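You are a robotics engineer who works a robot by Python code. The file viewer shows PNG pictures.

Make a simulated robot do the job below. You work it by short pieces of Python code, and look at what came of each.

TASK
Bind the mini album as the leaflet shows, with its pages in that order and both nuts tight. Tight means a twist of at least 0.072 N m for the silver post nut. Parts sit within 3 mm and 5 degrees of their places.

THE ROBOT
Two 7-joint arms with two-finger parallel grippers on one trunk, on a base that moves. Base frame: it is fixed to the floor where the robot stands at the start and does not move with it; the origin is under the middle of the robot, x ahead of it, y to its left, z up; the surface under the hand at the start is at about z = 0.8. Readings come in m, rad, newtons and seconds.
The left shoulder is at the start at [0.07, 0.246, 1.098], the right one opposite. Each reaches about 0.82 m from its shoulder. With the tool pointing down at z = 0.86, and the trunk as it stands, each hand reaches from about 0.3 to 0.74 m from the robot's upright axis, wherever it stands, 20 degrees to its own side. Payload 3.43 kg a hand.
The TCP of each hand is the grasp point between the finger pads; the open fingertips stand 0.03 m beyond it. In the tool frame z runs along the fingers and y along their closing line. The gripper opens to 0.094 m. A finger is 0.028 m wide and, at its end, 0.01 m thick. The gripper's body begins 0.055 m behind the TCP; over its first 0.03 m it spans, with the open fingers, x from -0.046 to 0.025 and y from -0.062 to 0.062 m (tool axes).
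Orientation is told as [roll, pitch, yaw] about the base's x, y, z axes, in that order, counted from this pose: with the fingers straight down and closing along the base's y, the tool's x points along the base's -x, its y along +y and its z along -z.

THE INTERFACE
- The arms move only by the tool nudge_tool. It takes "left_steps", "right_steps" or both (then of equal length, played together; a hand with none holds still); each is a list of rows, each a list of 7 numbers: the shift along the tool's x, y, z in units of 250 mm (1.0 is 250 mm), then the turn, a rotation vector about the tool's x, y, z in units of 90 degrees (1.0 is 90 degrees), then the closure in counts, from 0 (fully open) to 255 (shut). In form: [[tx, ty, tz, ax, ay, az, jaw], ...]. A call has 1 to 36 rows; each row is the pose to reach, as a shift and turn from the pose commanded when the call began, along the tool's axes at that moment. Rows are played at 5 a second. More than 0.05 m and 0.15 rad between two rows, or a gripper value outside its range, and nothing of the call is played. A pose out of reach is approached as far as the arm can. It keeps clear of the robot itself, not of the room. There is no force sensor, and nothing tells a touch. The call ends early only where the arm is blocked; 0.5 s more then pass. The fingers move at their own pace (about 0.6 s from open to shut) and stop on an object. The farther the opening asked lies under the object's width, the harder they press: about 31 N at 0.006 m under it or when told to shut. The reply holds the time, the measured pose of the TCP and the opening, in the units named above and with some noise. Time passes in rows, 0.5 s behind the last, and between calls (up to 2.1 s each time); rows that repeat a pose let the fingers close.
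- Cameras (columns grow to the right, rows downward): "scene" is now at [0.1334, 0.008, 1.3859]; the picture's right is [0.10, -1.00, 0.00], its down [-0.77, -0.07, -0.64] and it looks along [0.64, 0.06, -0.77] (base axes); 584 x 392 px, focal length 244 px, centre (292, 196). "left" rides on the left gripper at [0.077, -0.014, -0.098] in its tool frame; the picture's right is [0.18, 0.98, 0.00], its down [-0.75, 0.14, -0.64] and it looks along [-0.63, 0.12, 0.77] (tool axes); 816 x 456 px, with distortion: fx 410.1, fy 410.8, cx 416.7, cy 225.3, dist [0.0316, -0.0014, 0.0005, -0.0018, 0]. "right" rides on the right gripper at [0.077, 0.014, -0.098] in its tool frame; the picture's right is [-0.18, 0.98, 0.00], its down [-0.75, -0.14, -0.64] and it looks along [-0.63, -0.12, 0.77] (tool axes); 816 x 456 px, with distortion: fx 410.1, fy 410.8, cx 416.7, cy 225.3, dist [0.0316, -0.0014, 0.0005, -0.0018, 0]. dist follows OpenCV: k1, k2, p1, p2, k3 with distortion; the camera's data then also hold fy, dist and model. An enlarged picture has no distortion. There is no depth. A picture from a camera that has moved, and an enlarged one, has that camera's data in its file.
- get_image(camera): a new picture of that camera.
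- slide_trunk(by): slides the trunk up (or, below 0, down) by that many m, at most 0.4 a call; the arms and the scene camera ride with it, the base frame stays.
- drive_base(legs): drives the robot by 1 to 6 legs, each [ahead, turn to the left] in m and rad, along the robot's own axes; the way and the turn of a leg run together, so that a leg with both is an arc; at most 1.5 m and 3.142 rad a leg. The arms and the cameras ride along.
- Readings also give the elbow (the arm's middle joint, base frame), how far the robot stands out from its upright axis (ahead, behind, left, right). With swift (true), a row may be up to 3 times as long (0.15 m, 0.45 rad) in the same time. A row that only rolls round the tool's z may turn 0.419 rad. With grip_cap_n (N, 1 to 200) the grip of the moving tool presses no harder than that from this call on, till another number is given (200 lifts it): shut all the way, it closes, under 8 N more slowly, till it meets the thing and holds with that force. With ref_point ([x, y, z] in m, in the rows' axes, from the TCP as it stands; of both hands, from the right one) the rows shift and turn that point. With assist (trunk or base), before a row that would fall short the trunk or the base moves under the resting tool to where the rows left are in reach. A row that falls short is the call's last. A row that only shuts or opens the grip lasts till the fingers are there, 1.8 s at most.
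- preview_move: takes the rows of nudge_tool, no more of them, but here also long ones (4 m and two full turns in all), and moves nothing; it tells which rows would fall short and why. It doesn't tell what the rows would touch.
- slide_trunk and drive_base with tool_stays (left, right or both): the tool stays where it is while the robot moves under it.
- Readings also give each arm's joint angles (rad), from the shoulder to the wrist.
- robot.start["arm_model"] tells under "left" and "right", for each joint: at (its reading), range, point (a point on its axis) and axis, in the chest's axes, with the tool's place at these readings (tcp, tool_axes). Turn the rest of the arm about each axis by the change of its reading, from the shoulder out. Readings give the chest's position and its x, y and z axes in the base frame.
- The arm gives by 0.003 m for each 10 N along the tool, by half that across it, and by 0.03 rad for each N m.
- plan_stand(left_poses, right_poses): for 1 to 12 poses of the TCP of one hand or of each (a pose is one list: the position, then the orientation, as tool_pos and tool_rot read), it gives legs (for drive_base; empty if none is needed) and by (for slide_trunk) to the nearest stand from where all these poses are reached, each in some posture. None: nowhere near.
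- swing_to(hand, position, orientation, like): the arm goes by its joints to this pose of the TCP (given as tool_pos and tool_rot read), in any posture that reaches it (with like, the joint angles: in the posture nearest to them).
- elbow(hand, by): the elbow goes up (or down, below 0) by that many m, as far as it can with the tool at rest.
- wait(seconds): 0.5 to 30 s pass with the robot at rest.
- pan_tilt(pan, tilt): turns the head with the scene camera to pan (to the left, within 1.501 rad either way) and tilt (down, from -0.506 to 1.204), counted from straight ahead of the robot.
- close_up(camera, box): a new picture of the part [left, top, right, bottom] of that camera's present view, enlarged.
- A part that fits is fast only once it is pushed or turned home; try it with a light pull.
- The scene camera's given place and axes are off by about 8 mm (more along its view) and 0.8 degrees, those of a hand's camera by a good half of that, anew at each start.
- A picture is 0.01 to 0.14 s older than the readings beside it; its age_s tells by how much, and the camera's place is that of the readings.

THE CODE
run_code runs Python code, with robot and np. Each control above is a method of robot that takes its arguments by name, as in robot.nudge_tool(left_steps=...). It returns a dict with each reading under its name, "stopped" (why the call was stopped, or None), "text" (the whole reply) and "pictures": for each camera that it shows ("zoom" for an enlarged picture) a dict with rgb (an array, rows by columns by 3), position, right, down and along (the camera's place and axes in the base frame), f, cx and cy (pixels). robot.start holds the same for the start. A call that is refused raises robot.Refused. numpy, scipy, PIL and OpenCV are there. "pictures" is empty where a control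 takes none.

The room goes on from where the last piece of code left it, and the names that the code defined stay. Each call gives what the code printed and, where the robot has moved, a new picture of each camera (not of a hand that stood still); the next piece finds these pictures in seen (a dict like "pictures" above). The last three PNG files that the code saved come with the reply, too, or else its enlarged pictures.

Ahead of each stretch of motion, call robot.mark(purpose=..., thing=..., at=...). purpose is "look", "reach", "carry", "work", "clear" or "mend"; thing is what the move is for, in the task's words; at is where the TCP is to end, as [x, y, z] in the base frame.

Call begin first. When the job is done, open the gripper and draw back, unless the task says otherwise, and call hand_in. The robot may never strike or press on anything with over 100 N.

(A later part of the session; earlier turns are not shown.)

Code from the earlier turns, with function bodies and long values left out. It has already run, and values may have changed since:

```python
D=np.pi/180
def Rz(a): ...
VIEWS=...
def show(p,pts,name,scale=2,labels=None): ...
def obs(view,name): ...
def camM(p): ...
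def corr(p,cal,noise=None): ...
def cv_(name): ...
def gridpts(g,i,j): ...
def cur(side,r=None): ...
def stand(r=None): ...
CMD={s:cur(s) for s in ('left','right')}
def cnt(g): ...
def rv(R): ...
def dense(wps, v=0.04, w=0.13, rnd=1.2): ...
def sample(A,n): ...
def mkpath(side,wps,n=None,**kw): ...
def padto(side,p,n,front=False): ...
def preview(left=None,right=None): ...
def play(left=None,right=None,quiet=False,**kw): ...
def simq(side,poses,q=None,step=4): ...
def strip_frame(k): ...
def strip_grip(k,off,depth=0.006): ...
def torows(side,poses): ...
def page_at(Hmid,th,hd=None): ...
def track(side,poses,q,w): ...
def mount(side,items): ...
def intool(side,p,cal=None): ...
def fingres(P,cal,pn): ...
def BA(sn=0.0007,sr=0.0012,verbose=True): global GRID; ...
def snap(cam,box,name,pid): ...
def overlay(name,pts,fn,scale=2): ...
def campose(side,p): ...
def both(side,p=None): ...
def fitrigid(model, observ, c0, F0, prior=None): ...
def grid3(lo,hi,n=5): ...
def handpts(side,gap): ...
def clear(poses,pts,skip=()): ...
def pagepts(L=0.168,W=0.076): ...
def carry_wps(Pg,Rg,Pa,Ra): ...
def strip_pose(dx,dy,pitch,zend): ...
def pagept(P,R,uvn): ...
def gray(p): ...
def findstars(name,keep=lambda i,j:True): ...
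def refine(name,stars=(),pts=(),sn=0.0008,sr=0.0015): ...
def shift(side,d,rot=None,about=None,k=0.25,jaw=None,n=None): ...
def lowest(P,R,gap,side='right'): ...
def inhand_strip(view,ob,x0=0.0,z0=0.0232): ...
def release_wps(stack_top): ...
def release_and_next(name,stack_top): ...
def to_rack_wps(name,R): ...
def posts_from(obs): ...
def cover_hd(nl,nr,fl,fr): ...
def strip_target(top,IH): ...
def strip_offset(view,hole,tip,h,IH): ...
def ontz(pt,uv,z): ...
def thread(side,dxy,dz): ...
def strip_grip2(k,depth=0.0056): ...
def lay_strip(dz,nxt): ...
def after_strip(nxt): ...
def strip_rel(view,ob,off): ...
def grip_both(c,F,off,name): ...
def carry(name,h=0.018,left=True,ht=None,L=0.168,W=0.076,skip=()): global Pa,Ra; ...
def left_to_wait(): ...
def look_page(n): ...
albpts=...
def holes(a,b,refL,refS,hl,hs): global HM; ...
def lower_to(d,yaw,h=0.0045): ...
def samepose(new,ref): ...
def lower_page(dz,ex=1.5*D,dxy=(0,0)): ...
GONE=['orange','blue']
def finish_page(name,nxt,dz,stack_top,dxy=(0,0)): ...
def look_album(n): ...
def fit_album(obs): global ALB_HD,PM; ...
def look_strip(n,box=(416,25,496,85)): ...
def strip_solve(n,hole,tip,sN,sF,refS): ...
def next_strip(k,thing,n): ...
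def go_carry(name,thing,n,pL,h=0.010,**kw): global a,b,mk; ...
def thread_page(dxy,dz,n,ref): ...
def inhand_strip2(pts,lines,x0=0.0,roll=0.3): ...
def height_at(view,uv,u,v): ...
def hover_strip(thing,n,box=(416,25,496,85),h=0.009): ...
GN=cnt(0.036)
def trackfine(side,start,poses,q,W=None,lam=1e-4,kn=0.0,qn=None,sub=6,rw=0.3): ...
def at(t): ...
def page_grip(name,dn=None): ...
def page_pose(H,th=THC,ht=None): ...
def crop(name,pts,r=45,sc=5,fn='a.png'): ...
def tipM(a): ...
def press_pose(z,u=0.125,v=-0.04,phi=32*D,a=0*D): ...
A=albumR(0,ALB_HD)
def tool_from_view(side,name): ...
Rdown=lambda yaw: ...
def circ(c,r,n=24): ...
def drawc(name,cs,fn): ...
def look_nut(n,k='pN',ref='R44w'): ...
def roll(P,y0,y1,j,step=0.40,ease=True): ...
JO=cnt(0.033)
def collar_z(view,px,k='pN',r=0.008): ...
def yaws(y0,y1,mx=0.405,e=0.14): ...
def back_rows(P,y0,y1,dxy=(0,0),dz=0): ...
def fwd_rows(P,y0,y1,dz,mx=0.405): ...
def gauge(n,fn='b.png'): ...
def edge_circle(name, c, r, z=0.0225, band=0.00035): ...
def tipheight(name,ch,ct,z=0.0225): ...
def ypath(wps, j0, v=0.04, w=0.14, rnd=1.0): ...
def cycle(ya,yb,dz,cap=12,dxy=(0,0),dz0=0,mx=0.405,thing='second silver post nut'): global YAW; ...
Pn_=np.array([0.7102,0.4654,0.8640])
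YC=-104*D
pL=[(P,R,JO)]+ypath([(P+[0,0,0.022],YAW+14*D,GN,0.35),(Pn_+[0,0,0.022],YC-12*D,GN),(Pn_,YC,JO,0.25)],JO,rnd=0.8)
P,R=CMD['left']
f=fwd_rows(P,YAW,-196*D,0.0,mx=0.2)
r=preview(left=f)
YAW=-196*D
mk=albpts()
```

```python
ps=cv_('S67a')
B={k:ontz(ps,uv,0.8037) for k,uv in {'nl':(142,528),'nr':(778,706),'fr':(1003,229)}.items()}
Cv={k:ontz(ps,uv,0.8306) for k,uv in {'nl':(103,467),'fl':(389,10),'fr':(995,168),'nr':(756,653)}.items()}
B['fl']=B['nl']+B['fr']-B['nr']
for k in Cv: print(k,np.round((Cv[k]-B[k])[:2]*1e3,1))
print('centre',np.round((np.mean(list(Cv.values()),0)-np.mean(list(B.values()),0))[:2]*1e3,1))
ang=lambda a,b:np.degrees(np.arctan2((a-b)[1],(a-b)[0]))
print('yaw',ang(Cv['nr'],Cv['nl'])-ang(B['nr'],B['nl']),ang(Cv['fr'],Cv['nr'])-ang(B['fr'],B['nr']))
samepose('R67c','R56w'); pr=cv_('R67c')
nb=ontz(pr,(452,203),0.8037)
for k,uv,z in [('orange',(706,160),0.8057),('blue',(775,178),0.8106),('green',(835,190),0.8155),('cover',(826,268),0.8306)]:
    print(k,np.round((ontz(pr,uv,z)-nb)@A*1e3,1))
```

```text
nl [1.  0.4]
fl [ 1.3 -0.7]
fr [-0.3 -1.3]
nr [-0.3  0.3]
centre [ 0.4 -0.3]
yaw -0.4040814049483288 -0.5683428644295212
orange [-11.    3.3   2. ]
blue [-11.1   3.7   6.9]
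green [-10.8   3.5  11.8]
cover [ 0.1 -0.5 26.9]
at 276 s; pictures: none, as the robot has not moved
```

```python
P,R=CMD['left']; Pr,Rr=CMD['right']
Pe=np.array([0.66,0.51,0.99]); Pre=Pr+[-0.03,-0.085,0.115]
pL=[(P,R,JO)]+ypath([(P+[0,0,0.035],YAW,cnt(0.04),0.45),(Pe,YAW+35*D,0,0.7)],JO)
pR=[(Pr,Rr,255)]+mkpath('right',[(Pr+[0,-0.005,0.03],Rr,255,0.4),(Pr+[-0.01,-0.04,0.07],Rr,200,0.7),(Pre,Rr,0,0.7)],n=len(pL)-1)
for (p,r_,j),(p2,r2,j2) in zip(pL,pR):
    g=0.094*(1-j2/255); print(np.round(p,3),round(j),np.round(p2,3),round(j2),'low',round((p2+handpts('right',g)@r2.T)[:,2].min(),3),clear([(p2,r2,j2)],handpts('right',g),tuple(GONE)))
r=preview(left=pL,right=pR); assert 'every row' in r['text']
robot.mark(purpose='clear',thing='mini album',at=[float(x) for x in Pe])
play(left=pL,right=pR,grip_cap_n=200)
snap('scene',[178,132,268,195],'S68a','S68'); show(VIEWS['S68a'],np.zeros((0,2)),'a.png',2,[])
snap('scene',[275,62,445,178],'S68b','S68'); show(VIEWS['S68b'],np.zeros((0,2)),'b.png',2,[])
snap('right',[200,0,640,300],'R68a','R68'); show(VIEWS['R68a'],np.zeros((0,2)),'c.png',2,[])
```

```text
[0.71  0.465 0.864] 165 [0.701 0.321 0.851] 255 low 0.826 {'leaflet': (0.057, 0), 'table': (0.025, 0), 'board': (0.033, 0)}
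[0.71  0.465 0.866] 164 [0.701 0.321 0.853] 255 low 0.827 {'leaflet': (0.058, 0), 'table': (0.026, 0), 'board': (0.034, 0)}
[0.71  0.465 0.879] 157 [0.701 0.319 0.863] 255 low 0.837 {'table': (0.036, 0), 'board': (0.038, 0)}
[0.709 0.466 0.896] 147 [0.701 0.316 0.878] 252 low 0.852 {'table': (0.051, 0), 'board': (0.049, 0)}
[0.702 0.473 0.914] 122 [0.698 0.303 0.897] 234 low 0.868 {}
[0.691 0.482 0.934] 91 [0.692 0.286 0.916] 202 low 0.883 {}
[0.68  0.492 0.953] 59 [0.685 0.268 0.935] 140 low 0.891 {}
[0.67  0.501 0.972] 28 [0.677 0.25  0.953] 61 low 0.897 {}
[0.661 0.509 0.988] 4 [0.672 0.238 0.965] 7 low 0.901 {}
[0.66 0.51 0.99] 0 [0.671 0.236 0.966] 0 low 0.901 {}
preview 10 rows: every row is in reach
left t 279.2 pos [0.6601 0.508  0.9881] err mm [ 0.1 -2.  -1.9] rot mrad [-1.9 -0.6 -2. ] gap 0.0925 q [ 1.92  1.25  1.08  1.68 -0.97 -1.67 -2.08] el [0.333, 0.5556, 1.2359]
right t 279.2 pos [0.6708 0.2371 0.9656] err mm [-0.6  0.7 -0.8] rot mrad [-1.9 -4.   1.9] gap 0.0922 q [ 1.75  0.24  0.99  1.71 -1.76 -0.03  1.89] el [0.6345, -0.2072, 1.241]
at 279 s; pictures: scene, right, left, a.png, b.png, c.png
```

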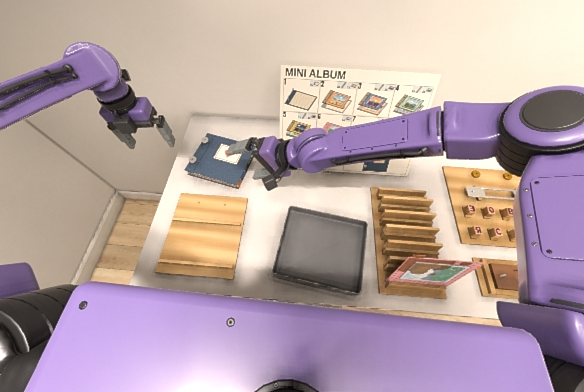

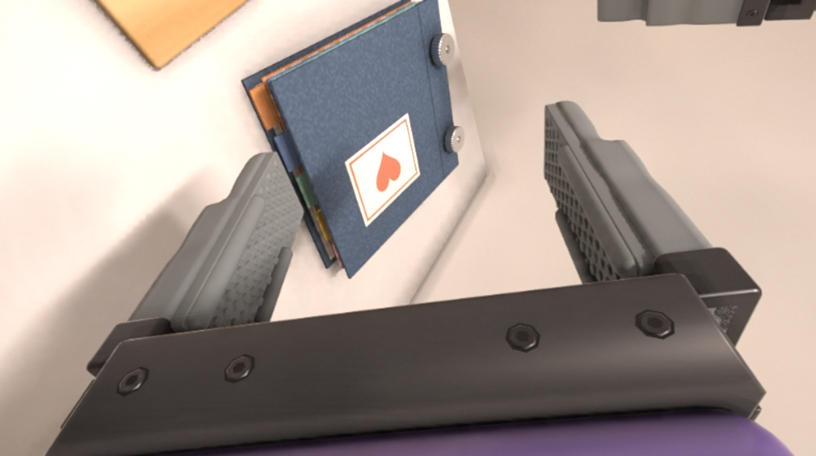

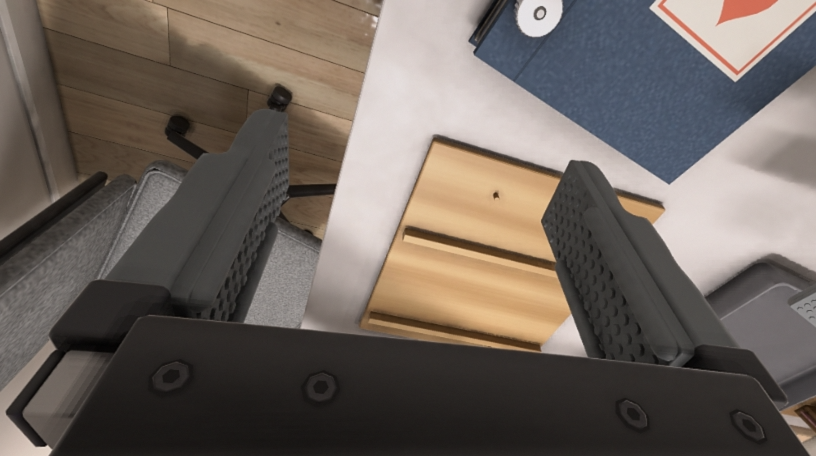

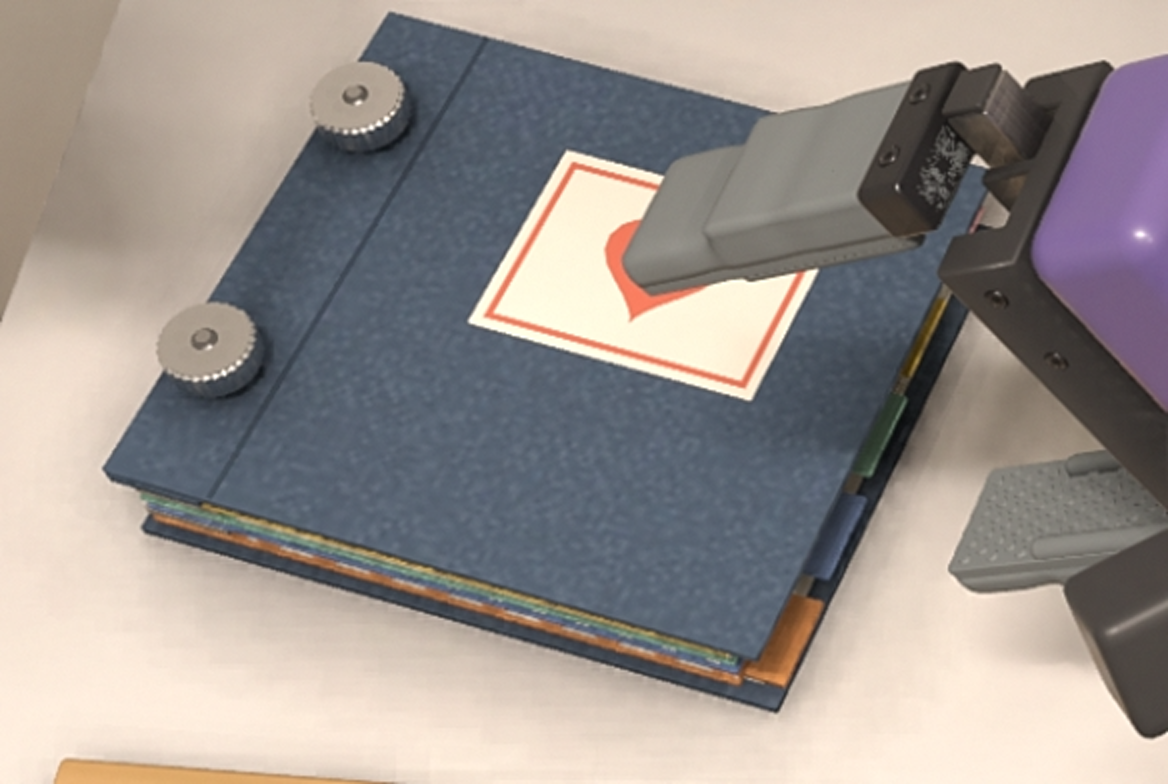

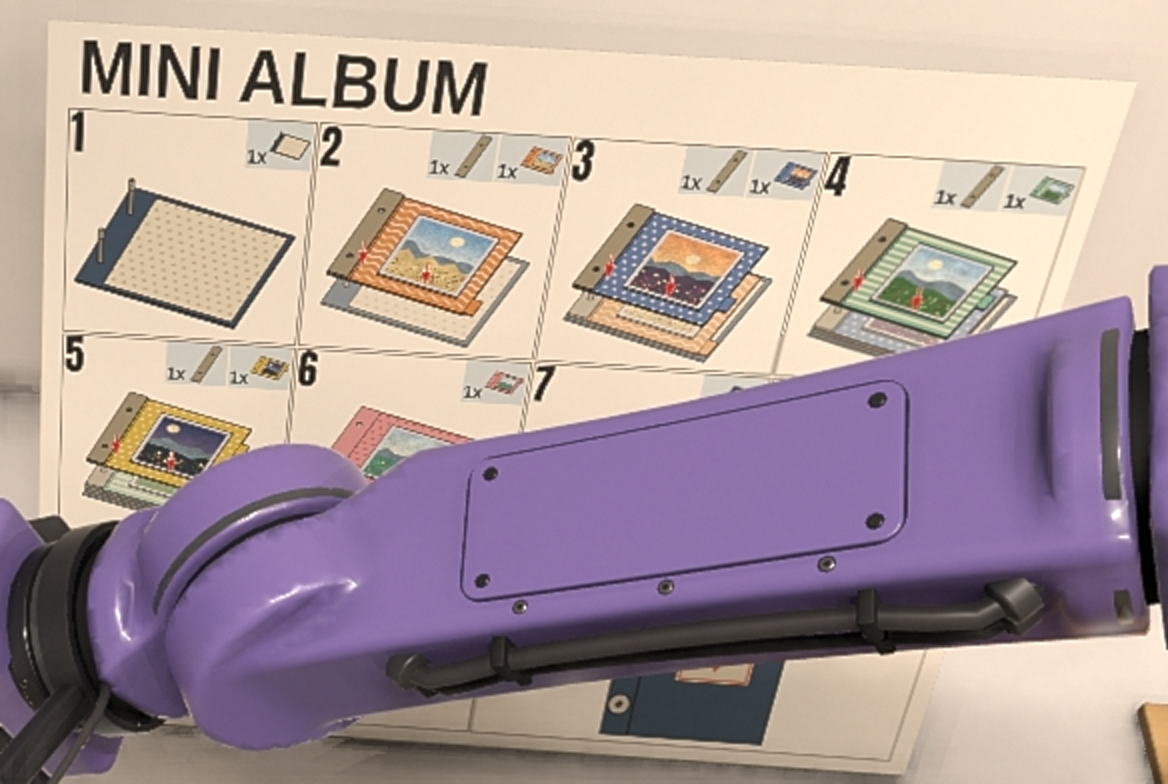

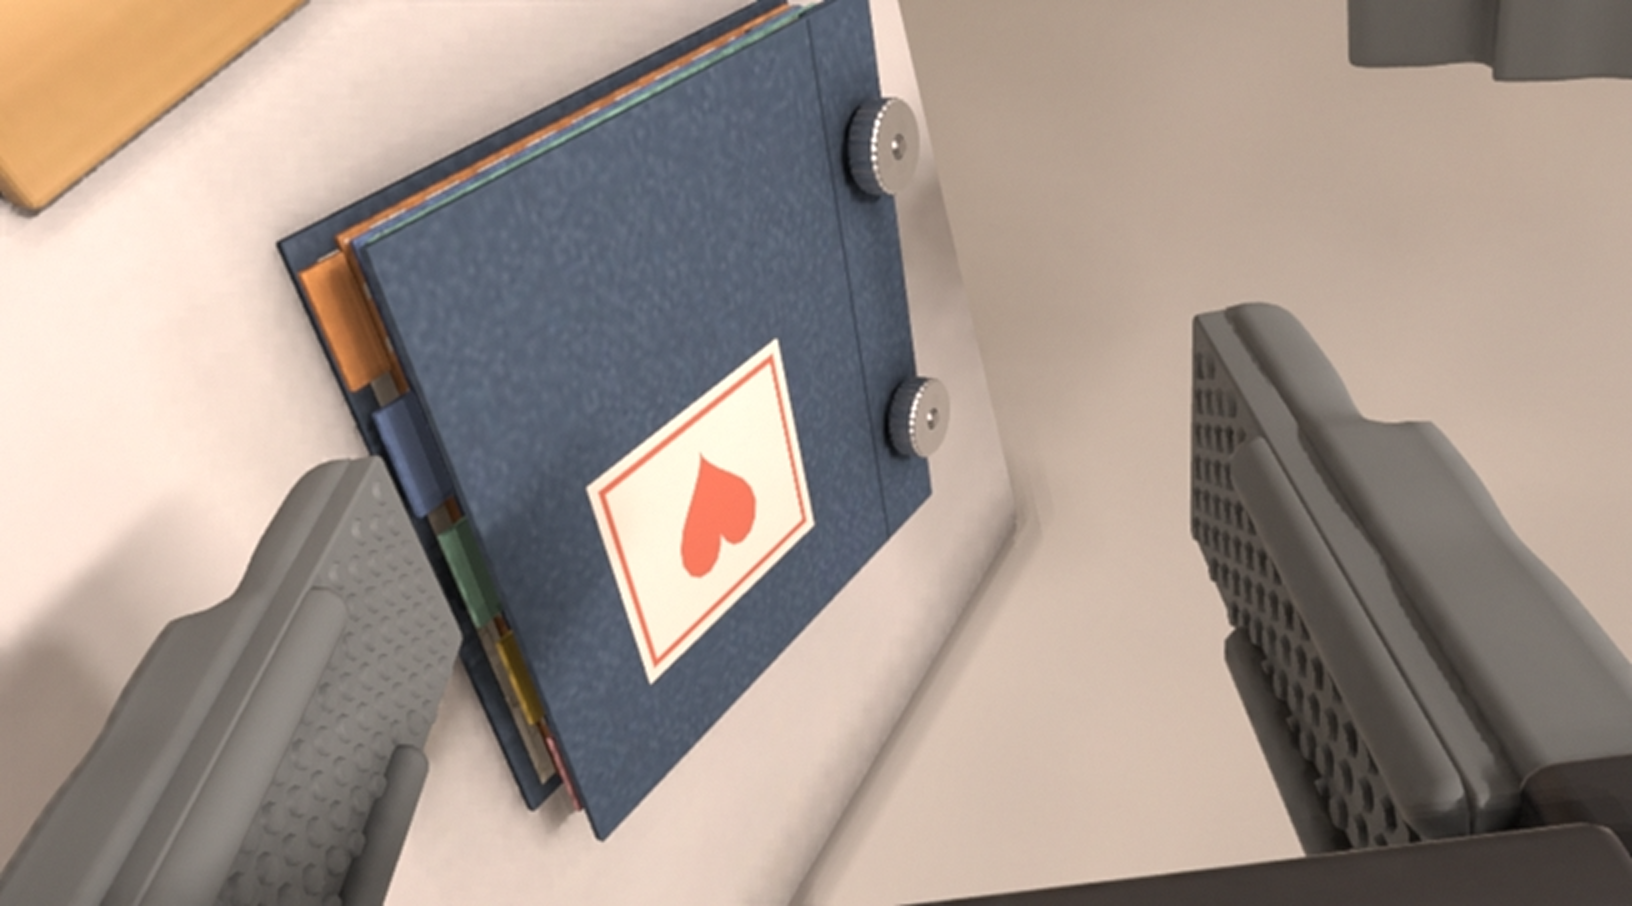

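Request:
hand_in()

```text
Handed in.
```

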